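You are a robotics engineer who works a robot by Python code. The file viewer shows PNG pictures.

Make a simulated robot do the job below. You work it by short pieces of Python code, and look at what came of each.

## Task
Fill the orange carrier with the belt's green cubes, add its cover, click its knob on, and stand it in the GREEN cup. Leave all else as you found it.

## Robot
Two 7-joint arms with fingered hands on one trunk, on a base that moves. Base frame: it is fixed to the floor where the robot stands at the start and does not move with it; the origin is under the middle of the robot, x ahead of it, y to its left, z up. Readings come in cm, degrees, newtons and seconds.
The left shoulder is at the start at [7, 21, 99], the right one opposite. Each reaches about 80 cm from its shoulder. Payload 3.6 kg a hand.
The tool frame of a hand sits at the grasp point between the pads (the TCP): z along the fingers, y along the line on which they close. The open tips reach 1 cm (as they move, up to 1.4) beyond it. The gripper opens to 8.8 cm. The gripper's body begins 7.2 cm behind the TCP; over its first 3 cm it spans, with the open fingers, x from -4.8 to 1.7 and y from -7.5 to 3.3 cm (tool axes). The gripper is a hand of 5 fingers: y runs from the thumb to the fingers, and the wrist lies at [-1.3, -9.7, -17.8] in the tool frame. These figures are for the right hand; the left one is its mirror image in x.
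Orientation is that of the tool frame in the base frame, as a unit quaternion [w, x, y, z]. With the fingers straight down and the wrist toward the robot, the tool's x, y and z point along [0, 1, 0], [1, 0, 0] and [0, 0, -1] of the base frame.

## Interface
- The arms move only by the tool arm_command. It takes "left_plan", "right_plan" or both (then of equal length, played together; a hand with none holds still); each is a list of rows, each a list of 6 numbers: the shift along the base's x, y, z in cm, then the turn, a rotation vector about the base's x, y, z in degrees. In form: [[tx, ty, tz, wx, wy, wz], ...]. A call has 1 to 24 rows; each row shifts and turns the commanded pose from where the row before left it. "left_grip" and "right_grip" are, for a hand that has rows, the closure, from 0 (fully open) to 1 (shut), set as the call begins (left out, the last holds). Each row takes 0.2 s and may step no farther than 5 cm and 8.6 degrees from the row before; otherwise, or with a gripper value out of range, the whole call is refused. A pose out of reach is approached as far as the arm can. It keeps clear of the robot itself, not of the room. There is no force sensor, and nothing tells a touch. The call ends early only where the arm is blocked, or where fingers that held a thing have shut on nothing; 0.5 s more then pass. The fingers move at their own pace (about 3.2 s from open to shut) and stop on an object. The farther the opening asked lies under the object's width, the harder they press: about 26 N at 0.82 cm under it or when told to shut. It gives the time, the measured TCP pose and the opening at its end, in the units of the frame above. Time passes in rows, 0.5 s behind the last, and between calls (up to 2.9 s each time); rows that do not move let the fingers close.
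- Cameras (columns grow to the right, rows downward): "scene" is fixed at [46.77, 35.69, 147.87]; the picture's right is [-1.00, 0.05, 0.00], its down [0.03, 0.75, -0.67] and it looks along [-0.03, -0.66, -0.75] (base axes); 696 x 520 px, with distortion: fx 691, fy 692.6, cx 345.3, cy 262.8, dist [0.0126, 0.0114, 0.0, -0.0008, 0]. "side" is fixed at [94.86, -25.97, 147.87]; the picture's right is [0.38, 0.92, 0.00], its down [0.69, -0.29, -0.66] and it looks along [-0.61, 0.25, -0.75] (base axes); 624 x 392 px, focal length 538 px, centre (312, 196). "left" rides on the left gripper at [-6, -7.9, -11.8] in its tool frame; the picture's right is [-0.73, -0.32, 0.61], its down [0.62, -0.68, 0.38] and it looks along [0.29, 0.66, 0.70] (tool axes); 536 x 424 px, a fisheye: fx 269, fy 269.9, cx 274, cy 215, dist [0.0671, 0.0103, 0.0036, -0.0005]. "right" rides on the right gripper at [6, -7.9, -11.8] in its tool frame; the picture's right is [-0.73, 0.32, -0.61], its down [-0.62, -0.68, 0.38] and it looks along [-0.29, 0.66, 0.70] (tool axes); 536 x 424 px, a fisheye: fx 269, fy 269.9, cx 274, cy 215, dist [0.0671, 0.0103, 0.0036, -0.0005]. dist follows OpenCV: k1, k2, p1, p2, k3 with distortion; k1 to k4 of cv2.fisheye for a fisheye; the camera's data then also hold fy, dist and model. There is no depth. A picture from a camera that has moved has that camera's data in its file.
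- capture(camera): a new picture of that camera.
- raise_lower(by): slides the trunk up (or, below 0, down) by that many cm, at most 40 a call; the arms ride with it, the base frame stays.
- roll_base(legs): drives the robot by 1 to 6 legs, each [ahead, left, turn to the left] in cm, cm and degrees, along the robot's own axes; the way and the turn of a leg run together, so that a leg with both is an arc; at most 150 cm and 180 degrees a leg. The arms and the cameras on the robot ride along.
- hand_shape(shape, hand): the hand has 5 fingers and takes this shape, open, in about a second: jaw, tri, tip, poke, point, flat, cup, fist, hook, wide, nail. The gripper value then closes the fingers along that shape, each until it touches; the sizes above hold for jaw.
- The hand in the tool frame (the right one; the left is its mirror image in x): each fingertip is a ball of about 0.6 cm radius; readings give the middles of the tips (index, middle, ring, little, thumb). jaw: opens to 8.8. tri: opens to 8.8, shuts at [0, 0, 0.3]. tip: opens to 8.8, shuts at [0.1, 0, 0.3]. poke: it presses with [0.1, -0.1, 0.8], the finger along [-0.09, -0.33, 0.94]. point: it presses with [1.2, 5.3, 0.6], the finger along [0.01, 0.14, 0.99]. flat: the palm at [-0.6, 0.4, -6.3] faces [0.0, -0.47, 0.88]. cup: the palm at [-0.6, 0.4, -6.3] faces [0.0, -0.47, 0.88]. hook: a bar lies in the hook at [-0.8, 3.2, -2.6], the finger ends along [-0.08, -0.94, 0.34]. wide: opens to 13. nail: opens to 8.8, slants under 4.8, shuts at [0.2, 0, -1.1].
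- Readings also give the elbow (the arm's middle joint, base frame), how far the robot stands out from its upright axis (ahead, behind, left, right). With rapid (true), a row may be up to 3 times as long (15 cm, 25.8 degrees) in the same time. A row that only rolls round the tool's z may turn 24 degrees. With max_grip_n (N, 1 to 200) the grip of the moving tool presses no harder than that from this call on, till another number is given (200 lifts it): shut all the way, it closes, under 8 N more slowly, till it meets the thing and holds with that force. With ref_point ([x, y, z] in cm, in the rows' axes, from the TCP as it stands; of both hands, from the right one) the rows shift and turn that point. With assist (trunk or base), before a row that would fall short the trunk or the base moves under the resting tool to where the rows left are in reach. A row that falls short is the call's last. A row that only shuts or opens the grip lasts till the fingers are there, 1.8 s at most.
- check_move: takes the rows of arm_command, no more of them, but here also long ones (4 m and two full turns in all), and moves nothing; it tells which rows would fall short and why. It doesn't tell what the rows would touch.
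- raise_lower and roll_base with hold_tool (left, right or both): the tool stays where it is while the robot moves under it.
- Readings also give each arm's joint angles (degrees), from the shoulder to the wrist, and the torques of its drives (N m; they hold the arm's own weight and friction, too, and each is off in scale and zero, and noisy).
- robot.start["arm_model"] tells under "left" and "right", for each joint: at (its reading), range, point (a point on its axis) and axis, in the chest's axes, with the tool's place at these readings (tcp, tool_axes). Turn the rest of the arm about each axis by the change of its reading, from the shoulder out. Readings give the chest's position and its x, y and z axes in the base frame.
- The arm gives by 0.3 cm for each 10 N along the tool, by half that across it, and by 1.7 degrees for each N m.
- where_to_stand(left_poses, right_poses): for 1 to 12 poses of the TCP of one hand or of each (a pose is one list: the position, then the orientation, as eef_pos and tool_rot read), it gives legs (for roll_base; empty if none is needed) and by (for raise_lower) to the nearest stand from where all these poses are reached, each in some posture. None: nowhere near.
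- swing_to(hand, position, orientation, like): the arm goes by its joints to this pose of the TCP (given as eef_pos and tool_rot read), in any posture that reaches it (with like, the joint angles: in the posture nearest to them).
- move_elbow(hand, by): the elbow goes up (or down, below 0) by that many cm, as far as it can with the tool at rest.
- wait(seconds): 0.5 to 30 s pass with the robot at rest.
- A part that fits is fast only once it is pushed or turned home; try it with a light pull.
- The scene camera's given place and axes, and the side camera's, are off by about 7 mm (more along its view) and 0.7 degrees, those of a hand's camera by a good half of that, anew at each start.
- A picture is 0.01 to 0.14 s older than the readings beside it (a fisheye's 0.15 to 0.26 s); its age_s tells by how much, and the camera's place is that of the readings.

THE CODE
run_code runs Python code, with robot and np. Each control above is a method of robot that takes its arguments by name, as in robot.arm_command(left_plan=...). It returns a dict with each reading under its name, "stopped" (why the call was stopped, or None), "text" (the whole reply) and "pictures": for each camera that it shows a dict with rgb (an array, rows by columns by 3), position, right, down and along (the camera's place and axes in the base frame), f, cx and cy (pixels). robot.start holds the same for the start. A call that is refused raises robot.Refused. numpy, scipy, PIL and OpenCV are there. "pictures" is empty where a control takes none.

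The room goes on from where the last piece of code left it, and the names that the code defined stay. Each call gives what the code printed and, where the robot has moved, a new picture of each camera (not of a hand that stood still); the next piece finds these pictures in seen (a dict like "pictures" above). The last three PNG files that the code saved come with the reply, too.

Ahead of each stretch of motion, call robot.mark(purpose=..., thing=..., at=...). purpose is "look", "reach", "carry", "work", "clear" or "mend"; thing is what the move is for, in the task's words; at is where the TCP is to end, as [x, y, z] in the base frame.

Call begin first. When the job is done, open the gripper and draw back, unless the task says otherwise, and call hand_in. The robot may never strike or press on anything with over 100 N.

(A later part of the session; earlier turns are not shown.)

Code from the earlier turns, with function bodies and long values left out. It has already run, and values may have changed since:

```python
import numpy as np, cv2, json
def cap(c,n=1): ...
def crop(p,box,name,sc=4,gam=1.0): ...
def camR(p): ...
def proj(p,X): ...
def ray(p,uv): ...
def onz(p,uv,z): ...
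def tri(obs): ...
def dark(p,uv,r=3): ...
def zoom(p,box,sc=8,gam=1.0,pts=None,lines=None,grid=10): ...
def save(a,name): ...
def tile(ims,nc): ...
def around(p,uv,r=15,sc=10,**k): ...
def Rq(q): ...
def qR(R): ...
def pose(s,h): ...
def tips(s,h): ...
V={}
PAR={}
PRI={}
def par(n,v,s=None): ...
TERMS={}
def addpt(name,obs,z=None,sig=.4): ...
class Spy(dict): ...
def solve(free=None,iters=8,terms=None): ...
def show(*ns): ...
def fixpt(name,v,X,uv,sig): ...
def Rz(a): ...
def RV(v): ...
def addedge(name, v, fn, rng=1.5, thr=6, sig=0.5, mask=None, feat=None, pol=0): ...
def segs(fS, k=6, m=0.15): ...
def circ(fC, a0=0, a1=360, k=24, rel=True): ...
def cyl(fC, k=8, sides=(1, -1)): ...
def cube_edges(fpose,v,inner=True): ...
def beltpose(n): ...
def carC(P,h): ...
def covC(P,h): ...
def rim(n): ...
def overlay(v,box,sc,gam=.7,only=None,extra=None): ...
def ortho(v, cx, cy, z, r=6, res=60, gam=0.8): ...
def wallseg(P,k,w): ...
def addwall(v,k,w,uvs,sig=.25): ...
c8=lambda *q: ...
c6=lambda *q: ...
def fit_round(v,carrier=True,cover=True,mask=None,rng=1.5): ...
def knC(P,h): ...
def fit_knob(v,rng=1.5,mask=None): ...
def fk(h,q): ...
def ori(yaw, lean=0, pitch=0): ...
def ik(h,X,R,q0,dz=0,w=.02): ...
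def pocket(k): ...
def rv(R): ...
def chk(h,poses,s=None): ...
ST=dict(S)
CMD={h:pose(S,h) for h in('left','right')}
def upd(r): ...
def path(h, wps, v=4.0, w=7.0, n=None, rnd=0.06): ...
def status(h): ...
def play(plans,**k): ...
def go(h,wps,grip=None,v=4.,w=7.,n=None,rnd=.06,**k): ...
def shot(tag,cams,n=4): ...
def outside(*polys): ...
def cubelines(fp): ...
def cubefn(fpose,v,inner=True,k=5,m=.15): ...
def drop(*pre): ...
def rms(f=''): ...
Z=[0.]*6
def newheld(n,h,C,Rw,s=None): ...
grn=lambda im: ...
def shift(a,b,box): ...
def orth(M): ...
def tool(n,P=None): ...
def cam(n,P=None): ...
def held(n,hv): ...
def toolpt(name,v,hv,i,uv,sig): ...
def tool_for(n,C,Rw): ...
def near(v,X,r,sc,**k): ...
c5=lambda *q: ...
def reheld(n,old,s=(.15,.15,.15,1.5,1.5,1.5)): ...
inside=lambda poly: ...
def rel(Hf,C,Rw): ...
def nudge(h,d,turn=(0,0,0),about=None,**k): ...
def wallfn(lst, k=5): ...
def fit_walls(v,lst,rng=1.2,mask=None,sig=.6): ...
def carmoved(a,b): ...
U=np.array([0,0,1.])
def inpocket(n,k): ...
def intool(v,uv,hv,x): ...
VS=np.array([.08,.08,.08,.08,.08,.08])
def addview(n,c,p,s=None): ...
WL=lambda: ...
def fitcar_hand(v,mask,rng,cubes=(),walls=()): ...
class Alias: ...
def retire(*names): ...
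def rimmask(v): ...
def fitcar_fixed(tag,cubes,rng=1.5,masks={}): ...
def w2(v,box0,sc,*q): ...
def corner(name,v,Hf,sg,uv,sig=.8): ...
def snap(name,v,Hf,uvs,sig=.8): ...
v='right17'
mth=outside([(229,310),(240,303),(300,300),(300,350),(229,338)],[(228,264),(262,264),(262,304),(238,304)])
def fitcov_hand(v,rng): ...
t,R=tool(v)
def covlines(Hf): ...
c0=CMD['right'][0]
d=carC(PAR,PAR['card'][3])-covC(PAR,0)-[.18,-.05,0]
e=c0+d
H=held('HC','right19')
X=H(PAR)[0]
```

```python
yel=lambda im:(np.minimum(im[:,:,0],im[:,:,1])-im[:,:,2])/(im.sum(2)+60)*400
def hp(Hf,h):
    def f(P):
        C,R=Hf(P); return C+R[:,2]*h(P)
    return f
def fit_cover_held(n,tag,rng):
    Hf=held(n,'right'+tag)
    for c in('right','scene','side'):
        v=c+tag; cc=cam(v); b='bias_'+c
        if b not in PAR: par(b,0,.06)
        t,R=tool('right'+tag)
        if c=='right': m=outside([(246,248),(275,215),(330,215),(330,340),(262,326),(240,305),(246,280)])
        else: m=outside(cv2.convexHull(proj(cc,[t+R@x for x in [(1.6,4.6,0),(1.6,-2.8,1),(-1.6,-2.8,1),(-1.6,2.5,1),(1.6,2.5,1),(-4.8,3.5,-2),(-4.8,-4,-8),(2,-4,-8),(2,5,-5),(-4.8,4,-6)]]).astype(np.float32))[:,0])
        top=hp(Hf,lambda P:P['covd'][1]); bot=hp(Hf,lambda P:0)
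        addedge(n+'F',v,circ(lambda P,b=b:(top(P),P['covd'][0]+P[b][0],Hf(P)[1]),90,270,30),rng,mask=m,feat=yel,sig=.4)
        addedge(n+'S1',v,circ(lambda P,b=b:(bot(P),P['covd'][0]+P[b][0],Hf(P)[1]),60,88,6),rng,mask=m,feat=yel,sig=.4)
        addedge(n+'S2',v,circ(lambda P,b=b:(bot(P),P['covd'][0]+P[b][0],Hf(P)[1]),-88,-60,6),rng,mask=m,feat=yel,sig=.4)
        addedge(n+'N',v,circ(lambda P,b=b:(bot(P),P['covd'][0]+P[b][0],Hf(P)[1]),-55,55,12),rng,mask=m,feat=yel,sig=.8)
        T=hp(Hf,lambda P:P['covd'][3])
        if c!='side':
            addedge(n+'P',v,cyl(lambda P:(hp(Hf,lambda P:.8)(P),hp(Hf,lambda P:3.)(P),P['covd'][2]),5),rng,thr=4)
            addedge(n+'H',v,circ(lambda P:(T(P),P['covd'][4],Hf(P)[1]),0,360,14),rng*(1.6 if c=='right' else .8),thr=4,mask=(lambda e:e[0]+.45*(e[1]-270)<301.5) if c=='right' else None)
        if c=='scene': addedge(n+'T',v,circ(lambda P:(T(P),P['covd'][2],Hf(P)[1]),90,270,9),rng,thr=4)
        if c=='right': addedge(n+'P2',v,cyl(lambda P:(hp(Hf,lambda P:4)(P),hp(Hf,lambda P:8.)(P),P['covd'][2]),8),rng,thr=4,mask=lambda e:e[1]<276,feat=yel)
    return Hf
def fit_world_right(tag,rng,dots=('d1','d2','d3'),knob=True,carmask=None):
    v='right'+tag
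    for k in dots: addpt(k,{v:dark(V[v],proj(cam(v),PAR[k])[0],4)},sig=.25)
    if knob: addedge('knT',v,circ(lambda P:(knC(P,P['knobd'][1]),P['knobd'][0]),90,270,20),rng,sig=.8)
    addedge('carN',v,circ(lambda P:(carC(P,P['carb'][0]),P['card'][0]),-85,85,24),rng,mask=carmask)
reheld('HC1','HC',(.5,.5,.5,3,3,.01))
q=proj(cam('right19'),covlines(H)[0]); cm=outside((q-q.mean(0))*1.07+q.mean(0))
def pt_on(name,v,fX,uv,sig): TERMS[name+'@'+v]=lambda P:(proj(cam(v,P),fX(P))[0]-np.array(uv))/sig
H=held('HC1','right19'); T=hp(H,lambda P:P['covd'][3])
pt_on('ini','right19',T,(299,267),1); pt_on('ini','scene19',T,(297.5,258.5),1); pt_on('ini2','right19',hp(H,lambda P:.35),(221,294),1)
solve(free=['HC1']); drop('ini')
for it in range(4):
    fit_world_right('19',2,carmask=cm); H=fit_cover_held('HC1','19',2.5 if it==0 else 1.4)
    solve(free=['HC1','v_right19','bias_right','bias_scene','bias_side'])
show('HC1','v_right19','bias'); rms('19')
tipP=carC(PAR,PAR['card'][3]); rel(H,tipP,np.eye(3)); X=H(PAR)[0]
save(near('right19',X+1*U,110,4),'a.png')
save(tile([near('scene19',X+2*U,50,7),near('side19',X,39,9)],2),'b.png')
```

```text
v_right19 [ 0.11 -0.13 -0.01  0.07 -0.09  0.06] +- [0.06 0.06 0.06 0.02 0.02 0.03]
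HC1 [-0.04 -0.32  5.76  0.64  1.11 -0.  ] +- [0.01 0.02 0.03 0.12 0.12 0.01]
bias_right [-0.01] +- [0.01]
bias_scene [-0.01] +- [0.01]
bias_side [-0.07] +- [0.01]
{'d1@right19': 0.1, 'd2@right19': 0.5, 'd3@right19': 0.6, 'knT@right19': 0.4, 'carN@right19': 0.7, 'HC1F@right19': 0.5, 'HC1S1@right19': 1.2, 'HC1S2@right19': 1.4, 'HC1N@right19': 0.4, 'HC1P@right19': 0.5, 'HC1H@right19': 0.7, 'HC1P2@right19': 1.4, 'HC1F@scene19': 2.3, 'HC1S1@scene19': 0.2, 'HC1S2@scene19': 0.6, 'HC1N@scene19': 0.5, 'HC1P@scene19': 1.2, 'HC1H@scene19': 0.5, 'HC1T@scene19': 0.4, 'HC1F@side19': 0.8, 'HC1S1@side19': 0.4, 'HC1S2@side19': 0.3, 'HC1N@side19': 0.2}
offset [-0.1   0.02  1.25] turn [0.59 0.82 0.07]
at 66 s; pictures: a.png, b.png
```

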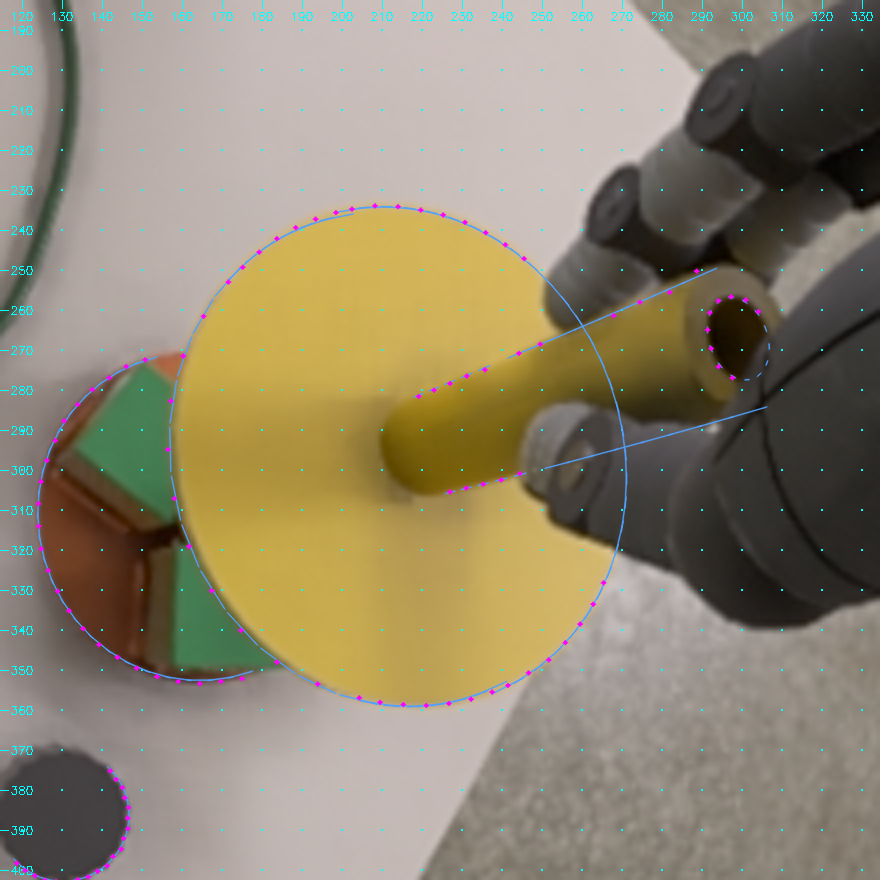

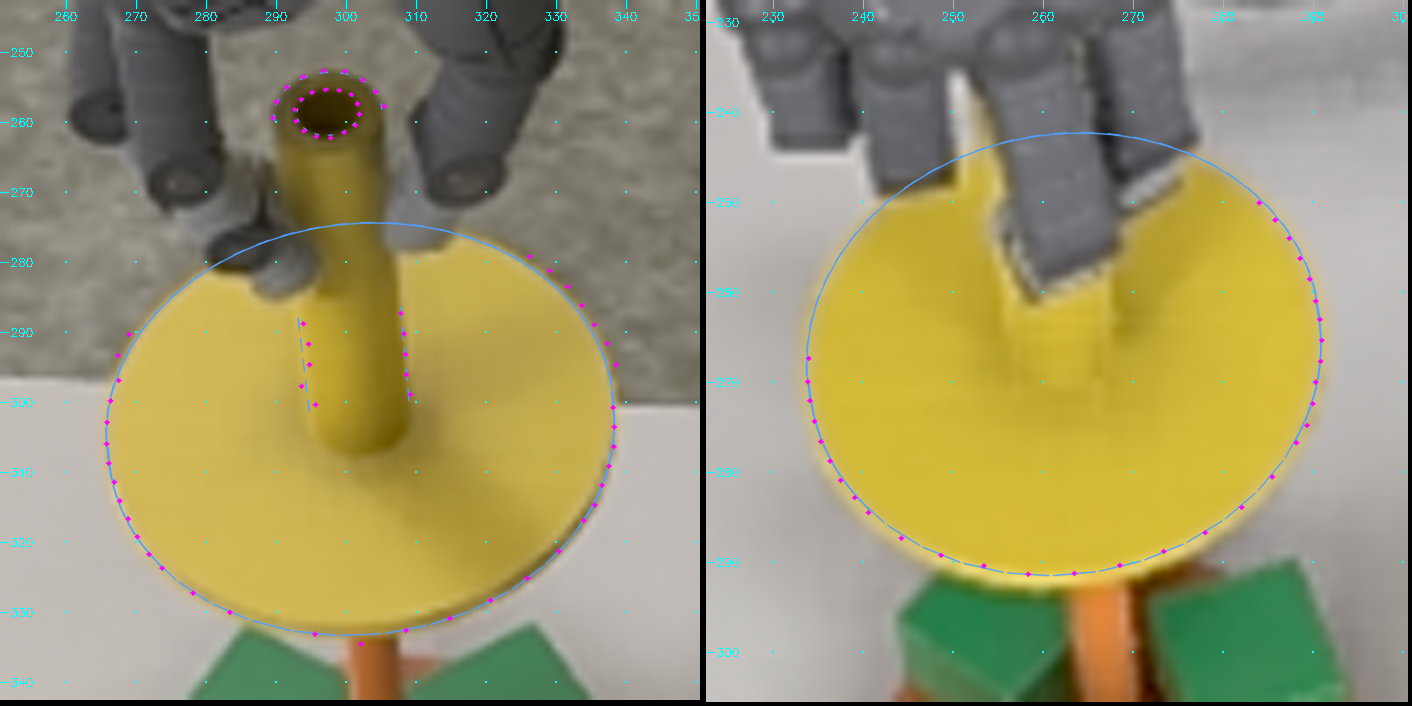

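```python
yel=lambda im:.5*(im[:,:,0]+im[:,:,1])-im[:,:,2]
FREE=lambda n,tag:[n,'v_right'+tag,'bias_right','bias_scene','bias_side']
for it in range(3):
    H=fit_cover_held('HC1','19',1.6); solve(free=FREE('HC1','19'))
show('HC1','v_right19','bias'); rms('HC1'); rel(H,tipP,np.eye(3))
def subsets(n,tag,H,tgt):
    keep={k:PAR[k].copy() for k in FREE(n,tag)}
    for name,ex in [('hand only',('scene','side')),('fixed only',('right',)),('hand+scene',('side',)),('hand+side',('scene',))]:
        solve(free=FREE(n,tag)[:2],terms=lambda k:k.endswith(tag) and not(k.startswith(n) and k.split('@')[1].startswith(ex)))
        print(name,end=' '); rel(H,tgt,np.eye(3))
        for k in keep: PAR[k][:]=keep[k]
subsets('HC1','19',H,tipP)
save(near('right19',X+1*U,110,4),'a.png')
save(tile([near('scene19',X+2*U,50,7),near('side19',X,39,9)],2),'b.png')
```

```text
v_right19 [ 0.12 -0.15 -0.01  0.06 -0.09  0.06] +- [0.06 0.06 0.06 0.02 0.02 0.03]
HC1 [-0.06 -0.29  5.77  0.5   1.07  0.  ] +- [0.01 0.02 0.03 0.11 0.12 0.01]
bias_right [-0.01] +- [0.01]
bias_scene [-0.01] +- [0.01]
bias_side [-0.03] +- [0.01]
{'HC1F@right19': 0.5, 'HC1S1@right19': 1.5, 'HC1S2@right19': 1.8, 'HC1N@right19': 1.0, 'HC1P@right19': 0.7, 'HC1H@right19': 0.8, 'HC1P2@right19': 1.3, 'HC1F@scene19': 0.6, 'HC1S1@scene19': 0.7, 'HC1S2@scene19': 0.3, 'HC1N@scene19': 0.4, 'HC1P@scene19': 1.5, 'HC1H@scene19': 0.4, 'HC1T@scene19': 0.5, 'HC1F@side19': 0.6, 'HC1S1@side19': 0.2, 'HC1S2@side19': 0.4, 'HC1N@side19': 0.9}
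offset [-0.08  0.    1.24] turn [0.46 0.76 0.07]
hand only offset [-0.02  0.04  1.23] turn [0.36 0.83 0.09]
fixed only offset [-0.09 -0.01  1.21] turn [0.53 0.88 0.09]
hand+scene offset [-0.09  0.05  1.31] turn [0.39 0.77 0.08]
hand+side offset [-0.01  0.    1.19] turn [0.41 0.84 0.09]
at 66 s; pictures: a.png, b.png
```

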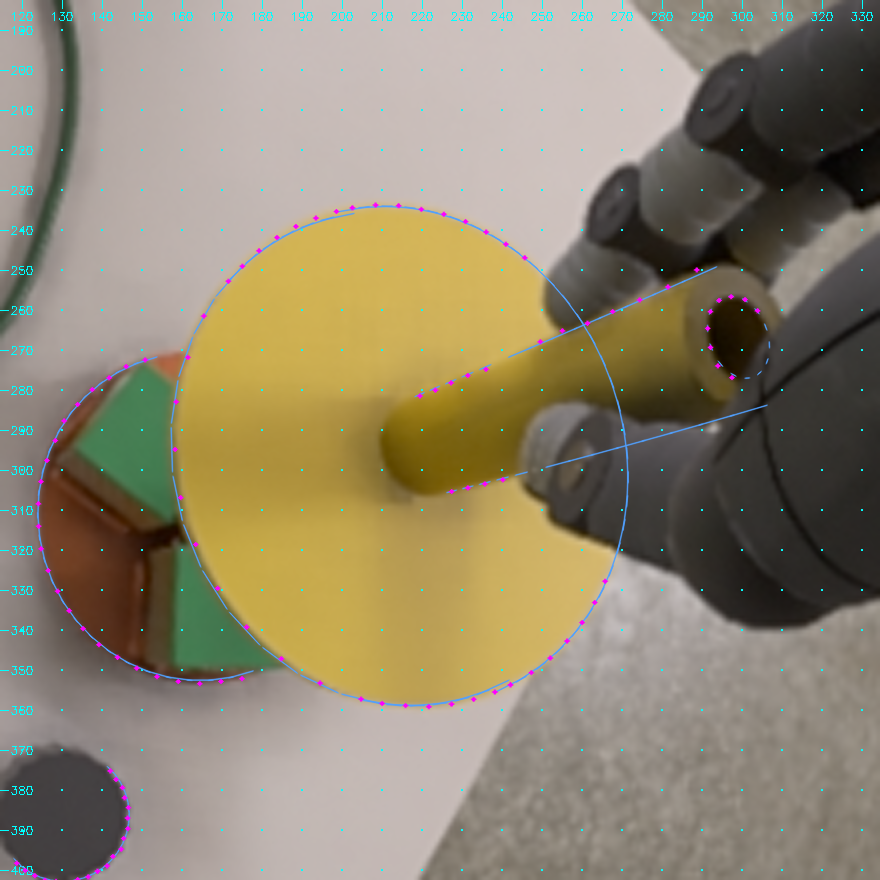

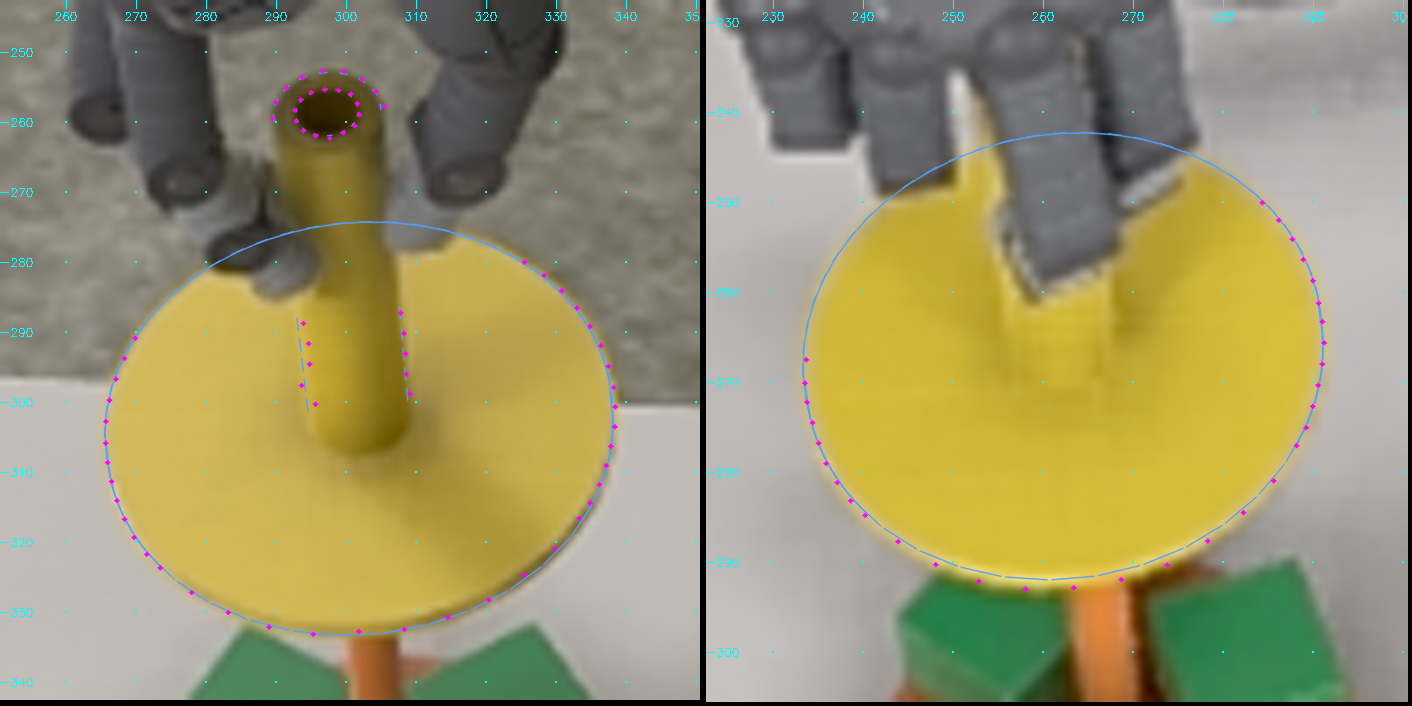

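```python
def cover_step(tag,n,old,dots=('d1','d2','d3')):
    global H,X
    shot(tag,['scene','side','right']); reheld(n,old,(.1,.1,.1,1,1,.01)); H=held(n,'right'+tag)
    for it in range(4):
        fit_world_right(tag,2.5 if it==0 else 1.6,dots=dots,carmask=cm)
        if it==0: solve(free=['v_right'+tag])
        H=fit_cover_held(n,tag,2.2 if it==0 else 1.5); solve(free=FREE(n,tag)[:2])
    show(n,'v_right'+tag); rms(tag); o=rel(H,tipP,np.eye(3)); X=H(PAR)[0]
    a=np.linspace(0,2*np.pi,60); ex=[carC(PAR,PAR['carb'][0])+PAR['card'][0]*np.stack([np.cos(a),np.sin(a),0*a],1)]
    save(near('right'+tag,X+1*U,110,4,extra=ex),'a.png')
    save(tile([near('scene'+tag,(X+carC(PAR,4))/2,72,5,extra=ex),near('side'+tag,(X+carC(PAR,0))/2,60,6,extra=ex)],2),'b.png')
    return o
nudge('right',[.06,0,-1.0],(-.45,-.8,0),about=X,n=3)
cover_step('20','HC2','HC1'); subsets('HC2','20',H,tipP)
```

```text
right t 67.2 pos [ 49.05 -15.52  84.71] err [-0.06 -0.05  0.04] rot err [-0.44  0.07  0.16] open 1.05 q [116.8, 50.0, -113.9, 125.9, 63.8, -69.5, 81.8] elbow [26.99, -43.05, 108.0] chest [0.16, 0.09, 99.12]
v_right20 [ 0.35  0.06  0.02 -0.02  0.08  0.12] +- [0.06 0.05 0.06 0.02 0.02 0.03]
HC2 [-0.13 -0.22  5.86  0.45  1.11  0.  ] +- [0.01 0.01 0.02 0.11 0.1  0.01]
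{'d1@right20': 0.6, 'd2@right20': 0.6, 'd3@right20': 0.9, 'knT@right20': 0.4, 'carN@right20': 1.0, 'HC2F@right20': 0.9, 'HC2S1@right20': 2.2, 'HC2S2@right20': 2.7, 'HC2N@right20': 0.5, 'HC2P@right20': 0.5, 'HC2H@right20': 1.0, 'HC2P2@right20': 0.9, 'HC2F@scene20': 0.2, 'HC2S1@scene20': 0.9, 'HC2S2@scene20': 0.2, 'HC2N@scene20': 0.8, 'HC2P@scene20': 1.3, 'HC2H@scene20': 0.4, 'HC2T@scene20': 0.5, 'HC2F@side20': 1.1, 'HC2S1@side20': 0.7, 'HC2S2@side20': 0.9, 'HC2N@side20': 1.3}
offset [-0.05  0.05  0.23] turn [-0.01  0.36  0.1 ]
hand only offset [-0.13  0.2   0.3 ] turn [-0.15  0.24  0.08]
fixed only offset [-0.04 -0.01  0.18] turn [0.08 0.36 0.08]
hand+scene offset [-0.07  0.15  0.34] turn [-0.06  0.39  0.11]
hand+side offset [-0.06  0.06  0.13] turn [-0.08  0.33  0.09]
at 67 s; pictures: scene, right, side, a.png, b.png
```

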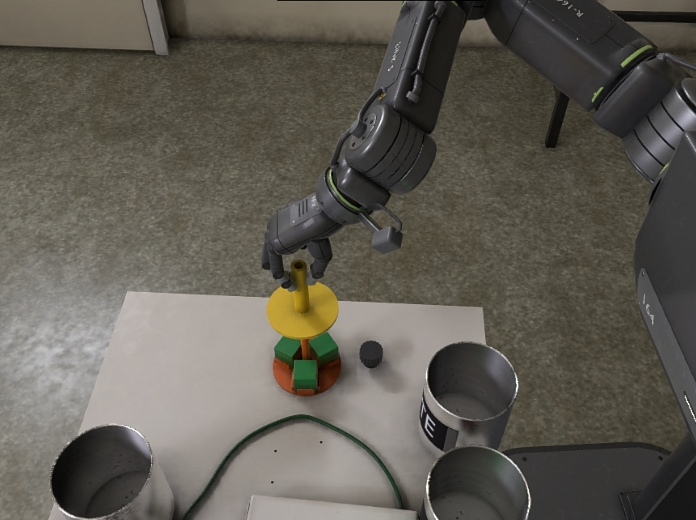

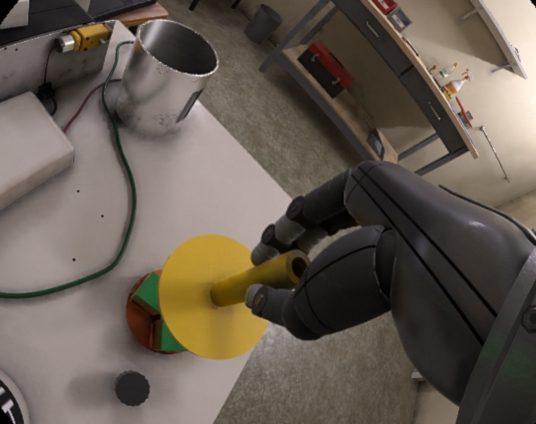

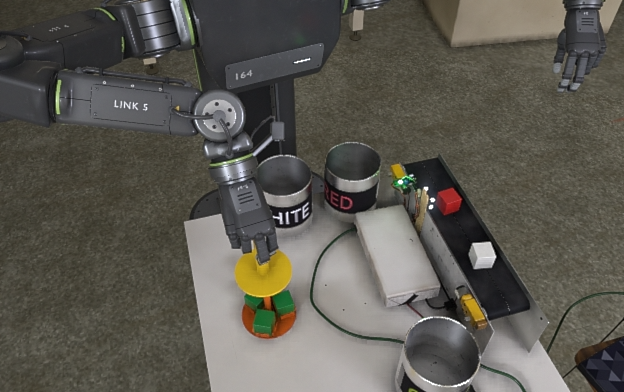

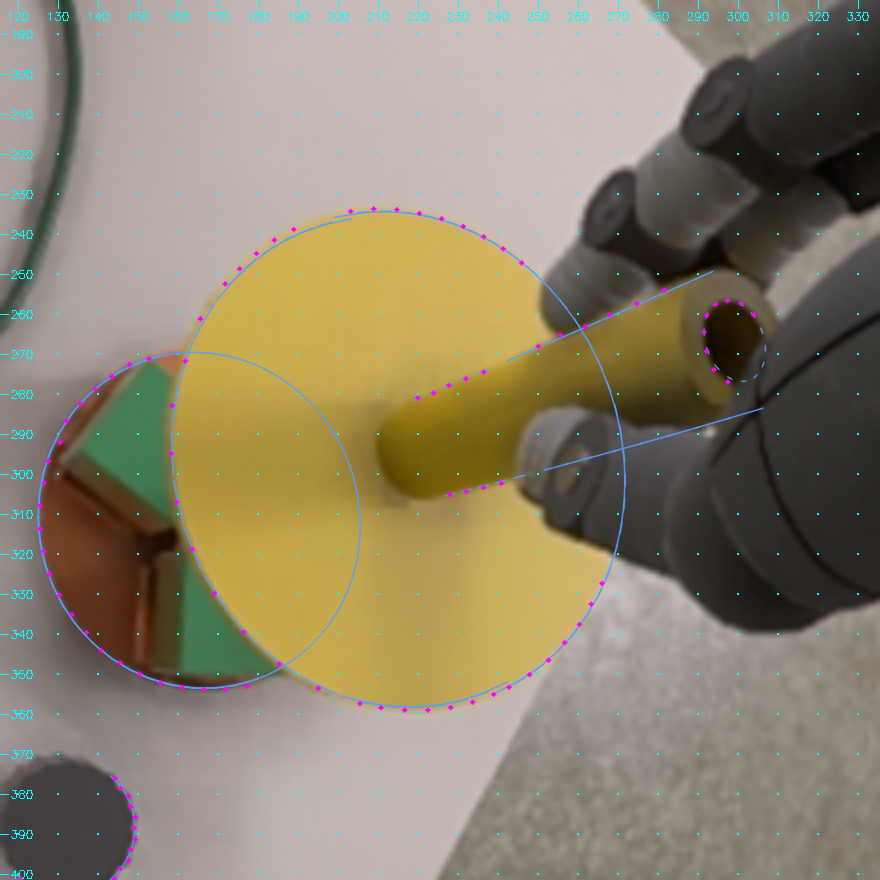

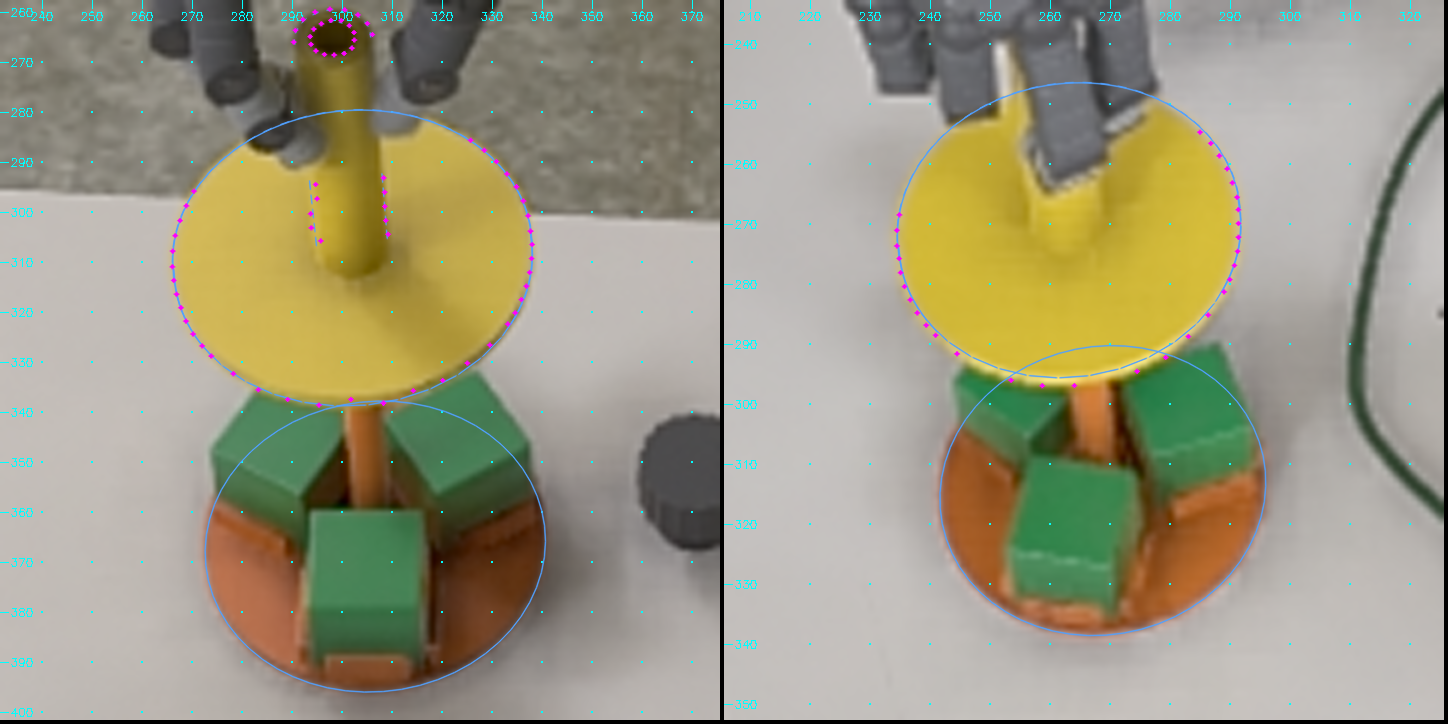

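```python
VS[:3]=.18
tq0=np.array(ST['right_joint torques'])
nudge('right',[.03,0,-.9],n=5)
print(np.array(ST['right_joint torques'])-tq0)
cover_step('21','HC3','HC1'); print(shift(V['right20']['rgb'],V['right21']['rgb'],(280,245,315,285)))
```

```text
right t 68.5 pos [ 48.98 -15.53  83.83] err [-0.16 -0.06  0.06] rot err [-0.36 -0.01  0.16] open 1.05 q [115.7, 50.0, -114.3, 126.3, 62.2, -69.2, 82.7] elbow [27.16, -42.49, 107.29] chest [0.15, 0.09, 99.12]
[-1.19  1.19 -0.11 -0.22  0.07  0.04 -0.06]
v_right21 [ 0.13  0.12 -0.05  0.03 -0.05  0.03] +- [0.07 0.07 0.07 0.02 0.02 0.03]
HC3 [-0.06 -0.19  5.78  0.6   0.27 -0.  ] +- [0.01 0.01 0.02 0.1  0.1  0.01]
{'d1@right21': 0.2, 'd2@right21': 0.4, 'd3@right21': 0.2, 'knT@right21': 0.3, 'carN@right21': 0.7, 'HC3F@right21': 0.4, 'HC3S1@right21': 1.5, 'HC3S2@right21': 1.8, 'HC3N@right21': 1.0, 'HC3P@right21': 0.8, 'HC3H@right21': 1.1, 'HC3P2@right21': 0.8, 'HC3F@scene21': 0.4, 'HC3S1@scene21': 0.6, 'HC3S2@scene21': 0.3, 'HC3N@scene21': 0.4, 'HC3P@scene21': 1.5, 'HC3H@scene21': 0.5, 'HC3T@scene21': 0.5, 'HC3F@side21': 0.3, 'HC3S1@side21': 0.3, 'HC3S2@side21': 0.2, 'HC3N@side21': 1.0}
offset [-0.04 -0.03 -0.66] turn [-0.01 -0.51  0.04]
(array([-0.28,  0.51], dtype=float32), 0.993)
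at 68 s; pictures: scene, right, side, a.png, b.png
```

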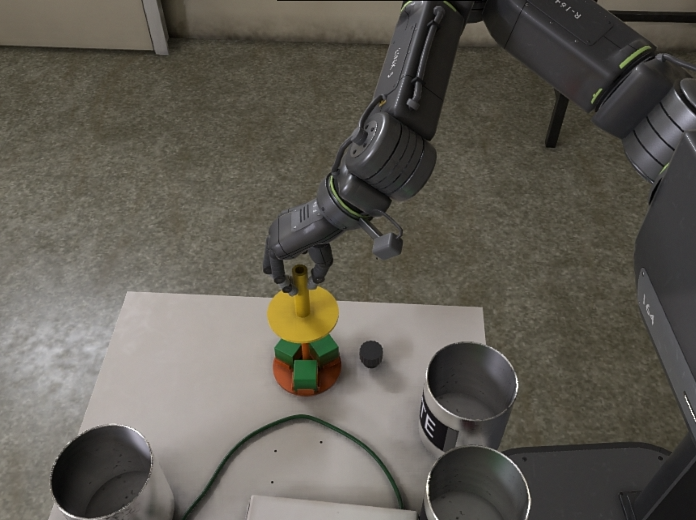

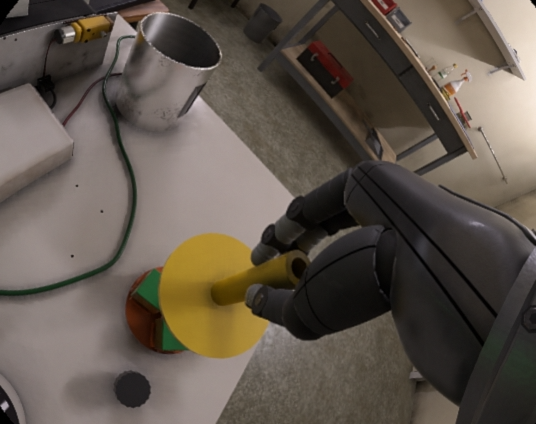

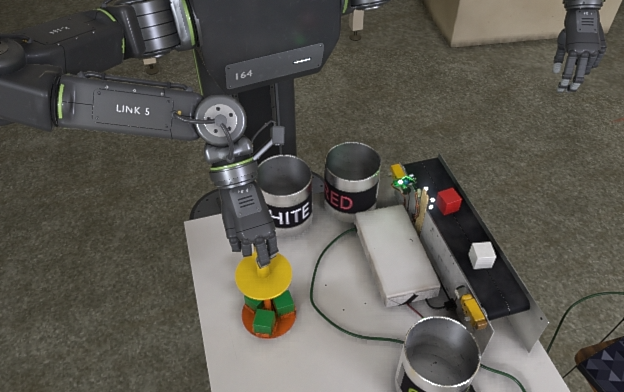

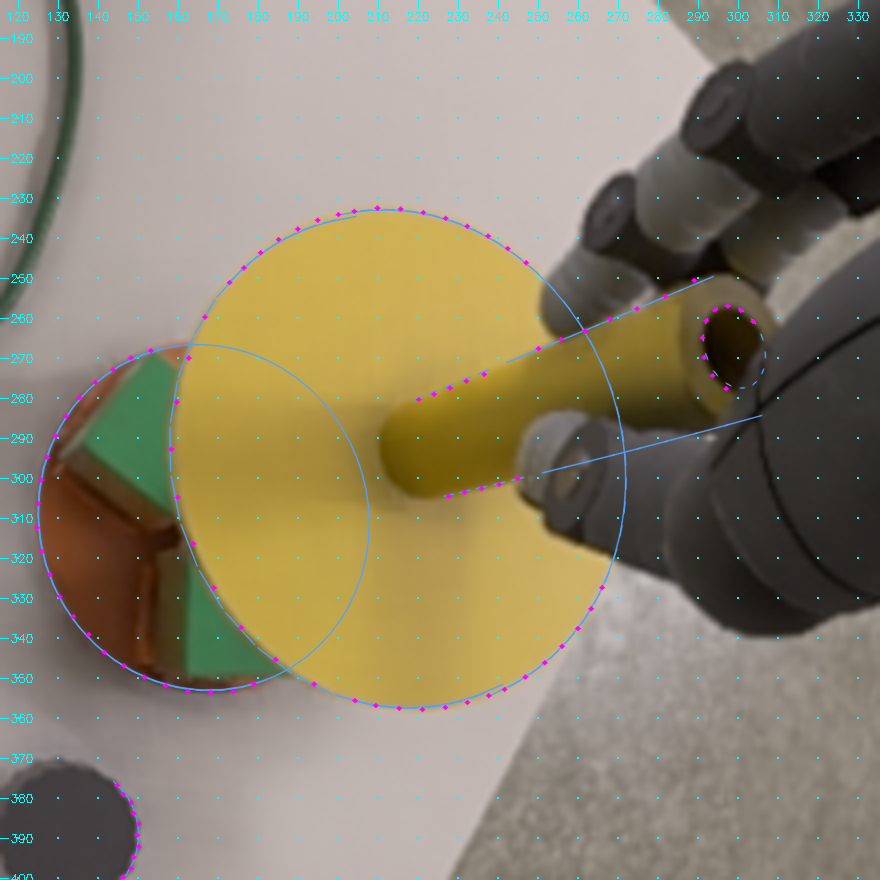

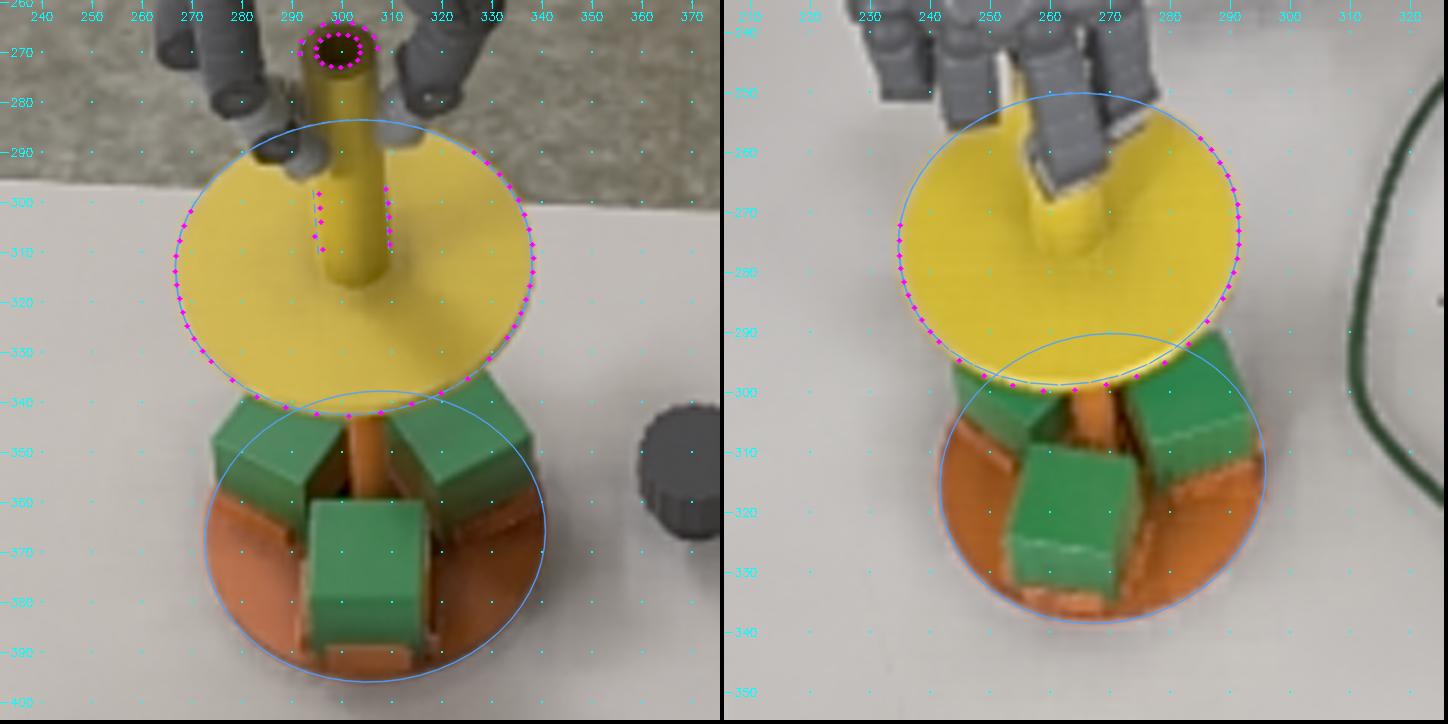

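```python
c0=CMD['right'][0]
go('right',[(c0+[.09,.03,-1.5],None),(c0+[.09,.03,-8.6],None)],v=1.0)
cover_step('22','HC4','HC3',dots=('d1','d2')); print(shift(V['right21']['rgb'],V['right22']['rgb'],(200,270,245,315)))
```

```text
right t 71.0 pos [ 48.96 -15.41  75.24] err [-0.27  0.03  0.07] rot err [-0.44 -0.09  0.16] open 1.08 q [105.7, 47.5, -120.4, 124.9, 46.8, -64.8, 91.5] elbow [29.03, -41.85, 103.98] chest [0.15, 0.09, 99.09]
v_right22 [ 0.13 -0.06 -0.01  0.18 -0.03  0.09] +- [0.13 0.13 0.08 0.02 0.02 0.03]
HC4 [-0.07 -0.28  5.78  0.32  0.84 -0.  ] +- [0.01 0.01 0.02 0.11 0.11 0.01]
{'d1@right22': 0.6, 'd2@right22': 1.9, 'knT@right22': 1.2, 'carN@right22': 1.5, 'HC4F@right22': 0.4, 'HC4S1@right22': 1.9, 'HC4S2@right22': 2.0, 'HC4N@right22': 1.0, 'HC4P@right22': 0.9, 'HC4H@right22': 0.6, 'HC4P2@right22': 1.4, 'HC4F@scene22': 0.3, 'HC4S1@scene22': 0.4, 'HC4S2@scene22': 0.8, 'HC4N@scene22': 0.4, 'HC4P@scene22': 1.4, 'HC4H@scene22': 1.9, 'HC4T@scene22': 0.7, 'HC4F@side22': 0.2, 'HC4S1@side22': 0.7, 'HC4S2@side22': 0.9, 'HC4N@side22': 0.8}
offset [ 0.02  0.09 -9.2 ] turn [-0.36 -0.19  0.07]
(array([-0.7 ,  0.85], dtype=float32), 0.997)
at 71 s; pictures: scene, right, side, a.png, b.png
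```

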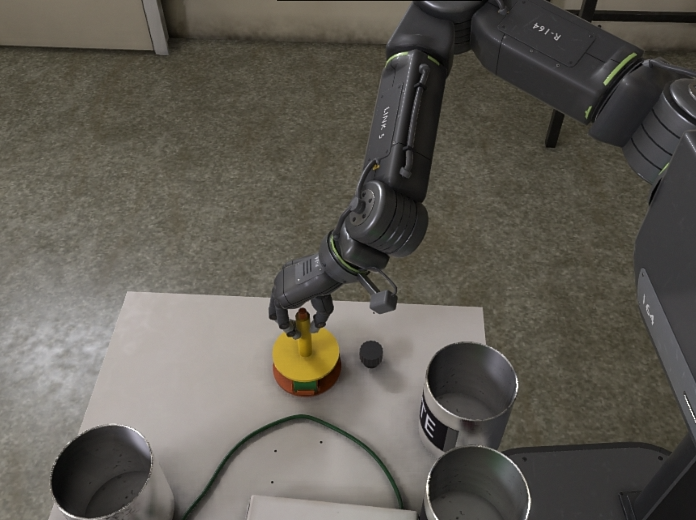

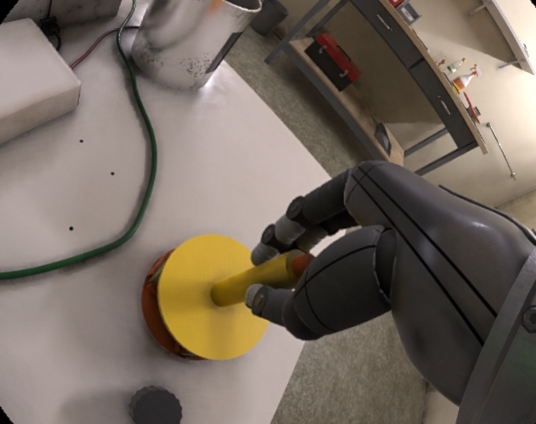

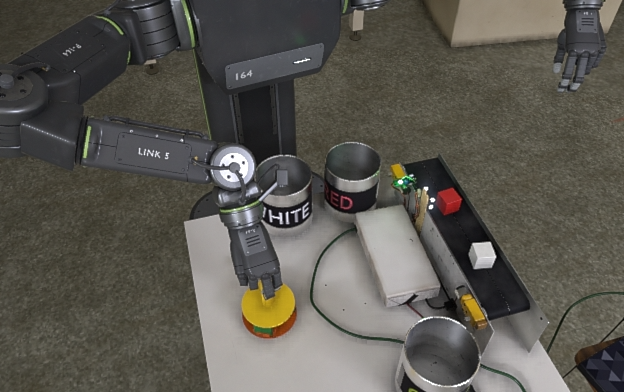

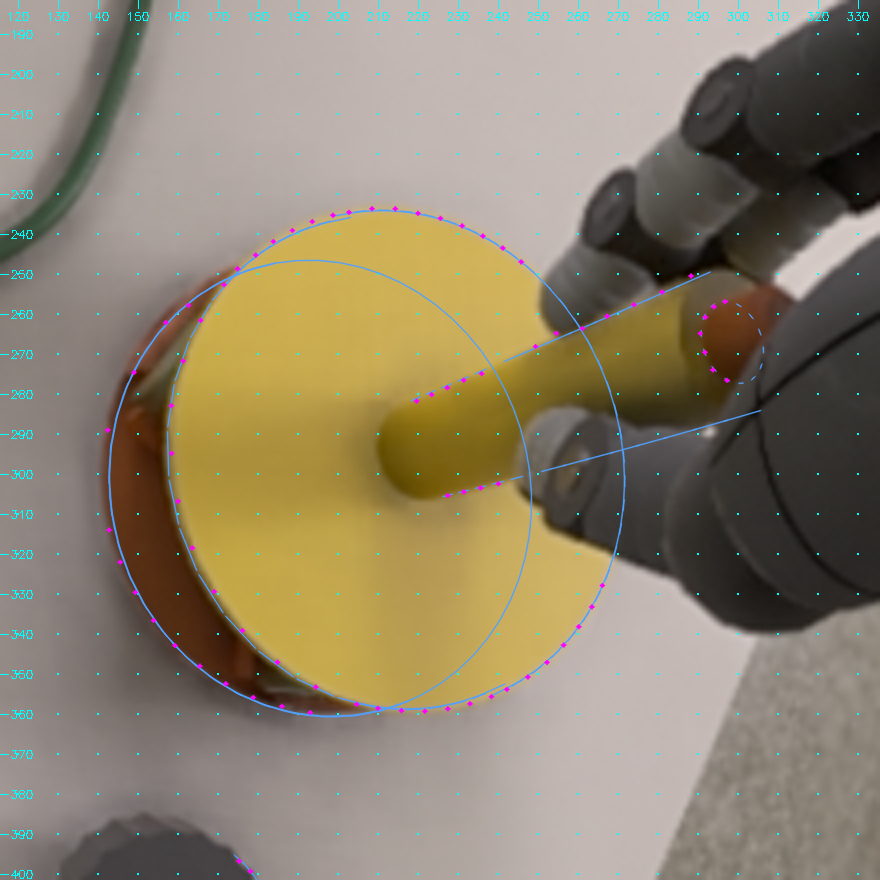

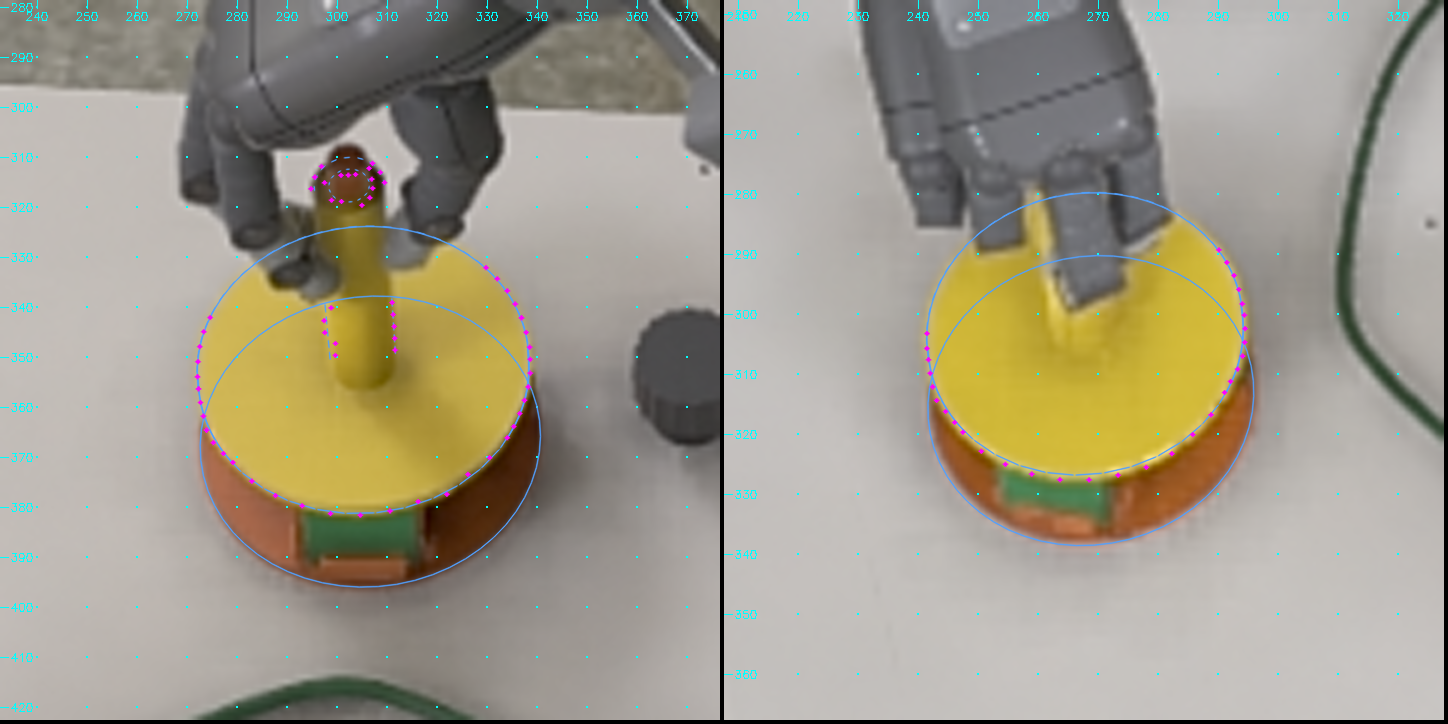

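```python
c0=CMD['right'][0]; R=ori(62); kt=knC(PAR,PAR['knobd'][1]); gp=kt+R@[0,.17,0]+[.15,.06,-.5-.1]
W=[(c0+[0,0,6.8],CMD['right'][1]),(gp+[1,0,13.3],ori(50)),(gp+[0,0,7],R),(gp+[0,0,3],R)]
txt=chk('right',W+[(gp,R),(gp+14*U,ori(40)),(carC(PAR,16),ori(10)),(carC(PAR,13),ori(10)),(carC(PAR,27.5),ori(10)),([70.2,3.3,93.5],ori(10)),([70.2,3.3,80],ori(10))],ST); print(txt); assert txt.startswith('every')
robot.mark(purpose='clear',thing='cover',at=[float(x) for x in W[0][0]])
play({'right':[Z]},right_grip=.62)
robot.mark(purpose='reach',thing='knob',at=[float(x) for x in gp])
go('right',W,v=3.0,w=7.5,rnd=.03,grip=.52)
shot('23',['side','scene','right'])
a=np.linspace(0,2*np.pi,60); RING=np.stack([np.cos(a),np.sin(a),0*a],1)
save(near('right23',kt,100,5,gam=.5,extra=[kt+1.54*RING,kt-1.6*U+1.54*RING,knC(PAR,0)+1.09*RING]),'a.png')
save(tile([near('scene23',carC(PAR,5)-[4,0,0],72,5),near('side23',carC(PAR,5),60,6)],2),'b.png')
```

```text
every row is in reach
right fingertips at the last pose, as now bent (base frame): [[70.9, 4.2, 79.6], [71.4, 2.7, 79.6], [70.3, 1.1, 85.4], [70.3, 0.1, 85.8], [69.0, 3.0, 79.7]]
right t 72.8 pos [ 49.15 -15.43  75.21] err [-0.08  0.01  0.04] rot err [-0.36 -0.01  0.16] open 3.48 q [105.6, 47.4, -120.4, 124.9, 46.7, -64.8, 91.6] elbow [29.05, -42.13, 103.36] chest [0.15, 0.1, 99.08]
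right t 76.4 pos [ 40.22 -15.8   71.28] err [-0.2  -0.05  0.08] rot err [ 0.22 -0.06  0.23] open 4.28 q [102.5, 64.6, -125.4, 127.9, 77.0, -30.6, 2.9] elbow [22.12, -47.8, 100.45] chest [0.08, -0.08, 98.93]
at 76 s; pictures: scene, right, side, a.png, b.png
```

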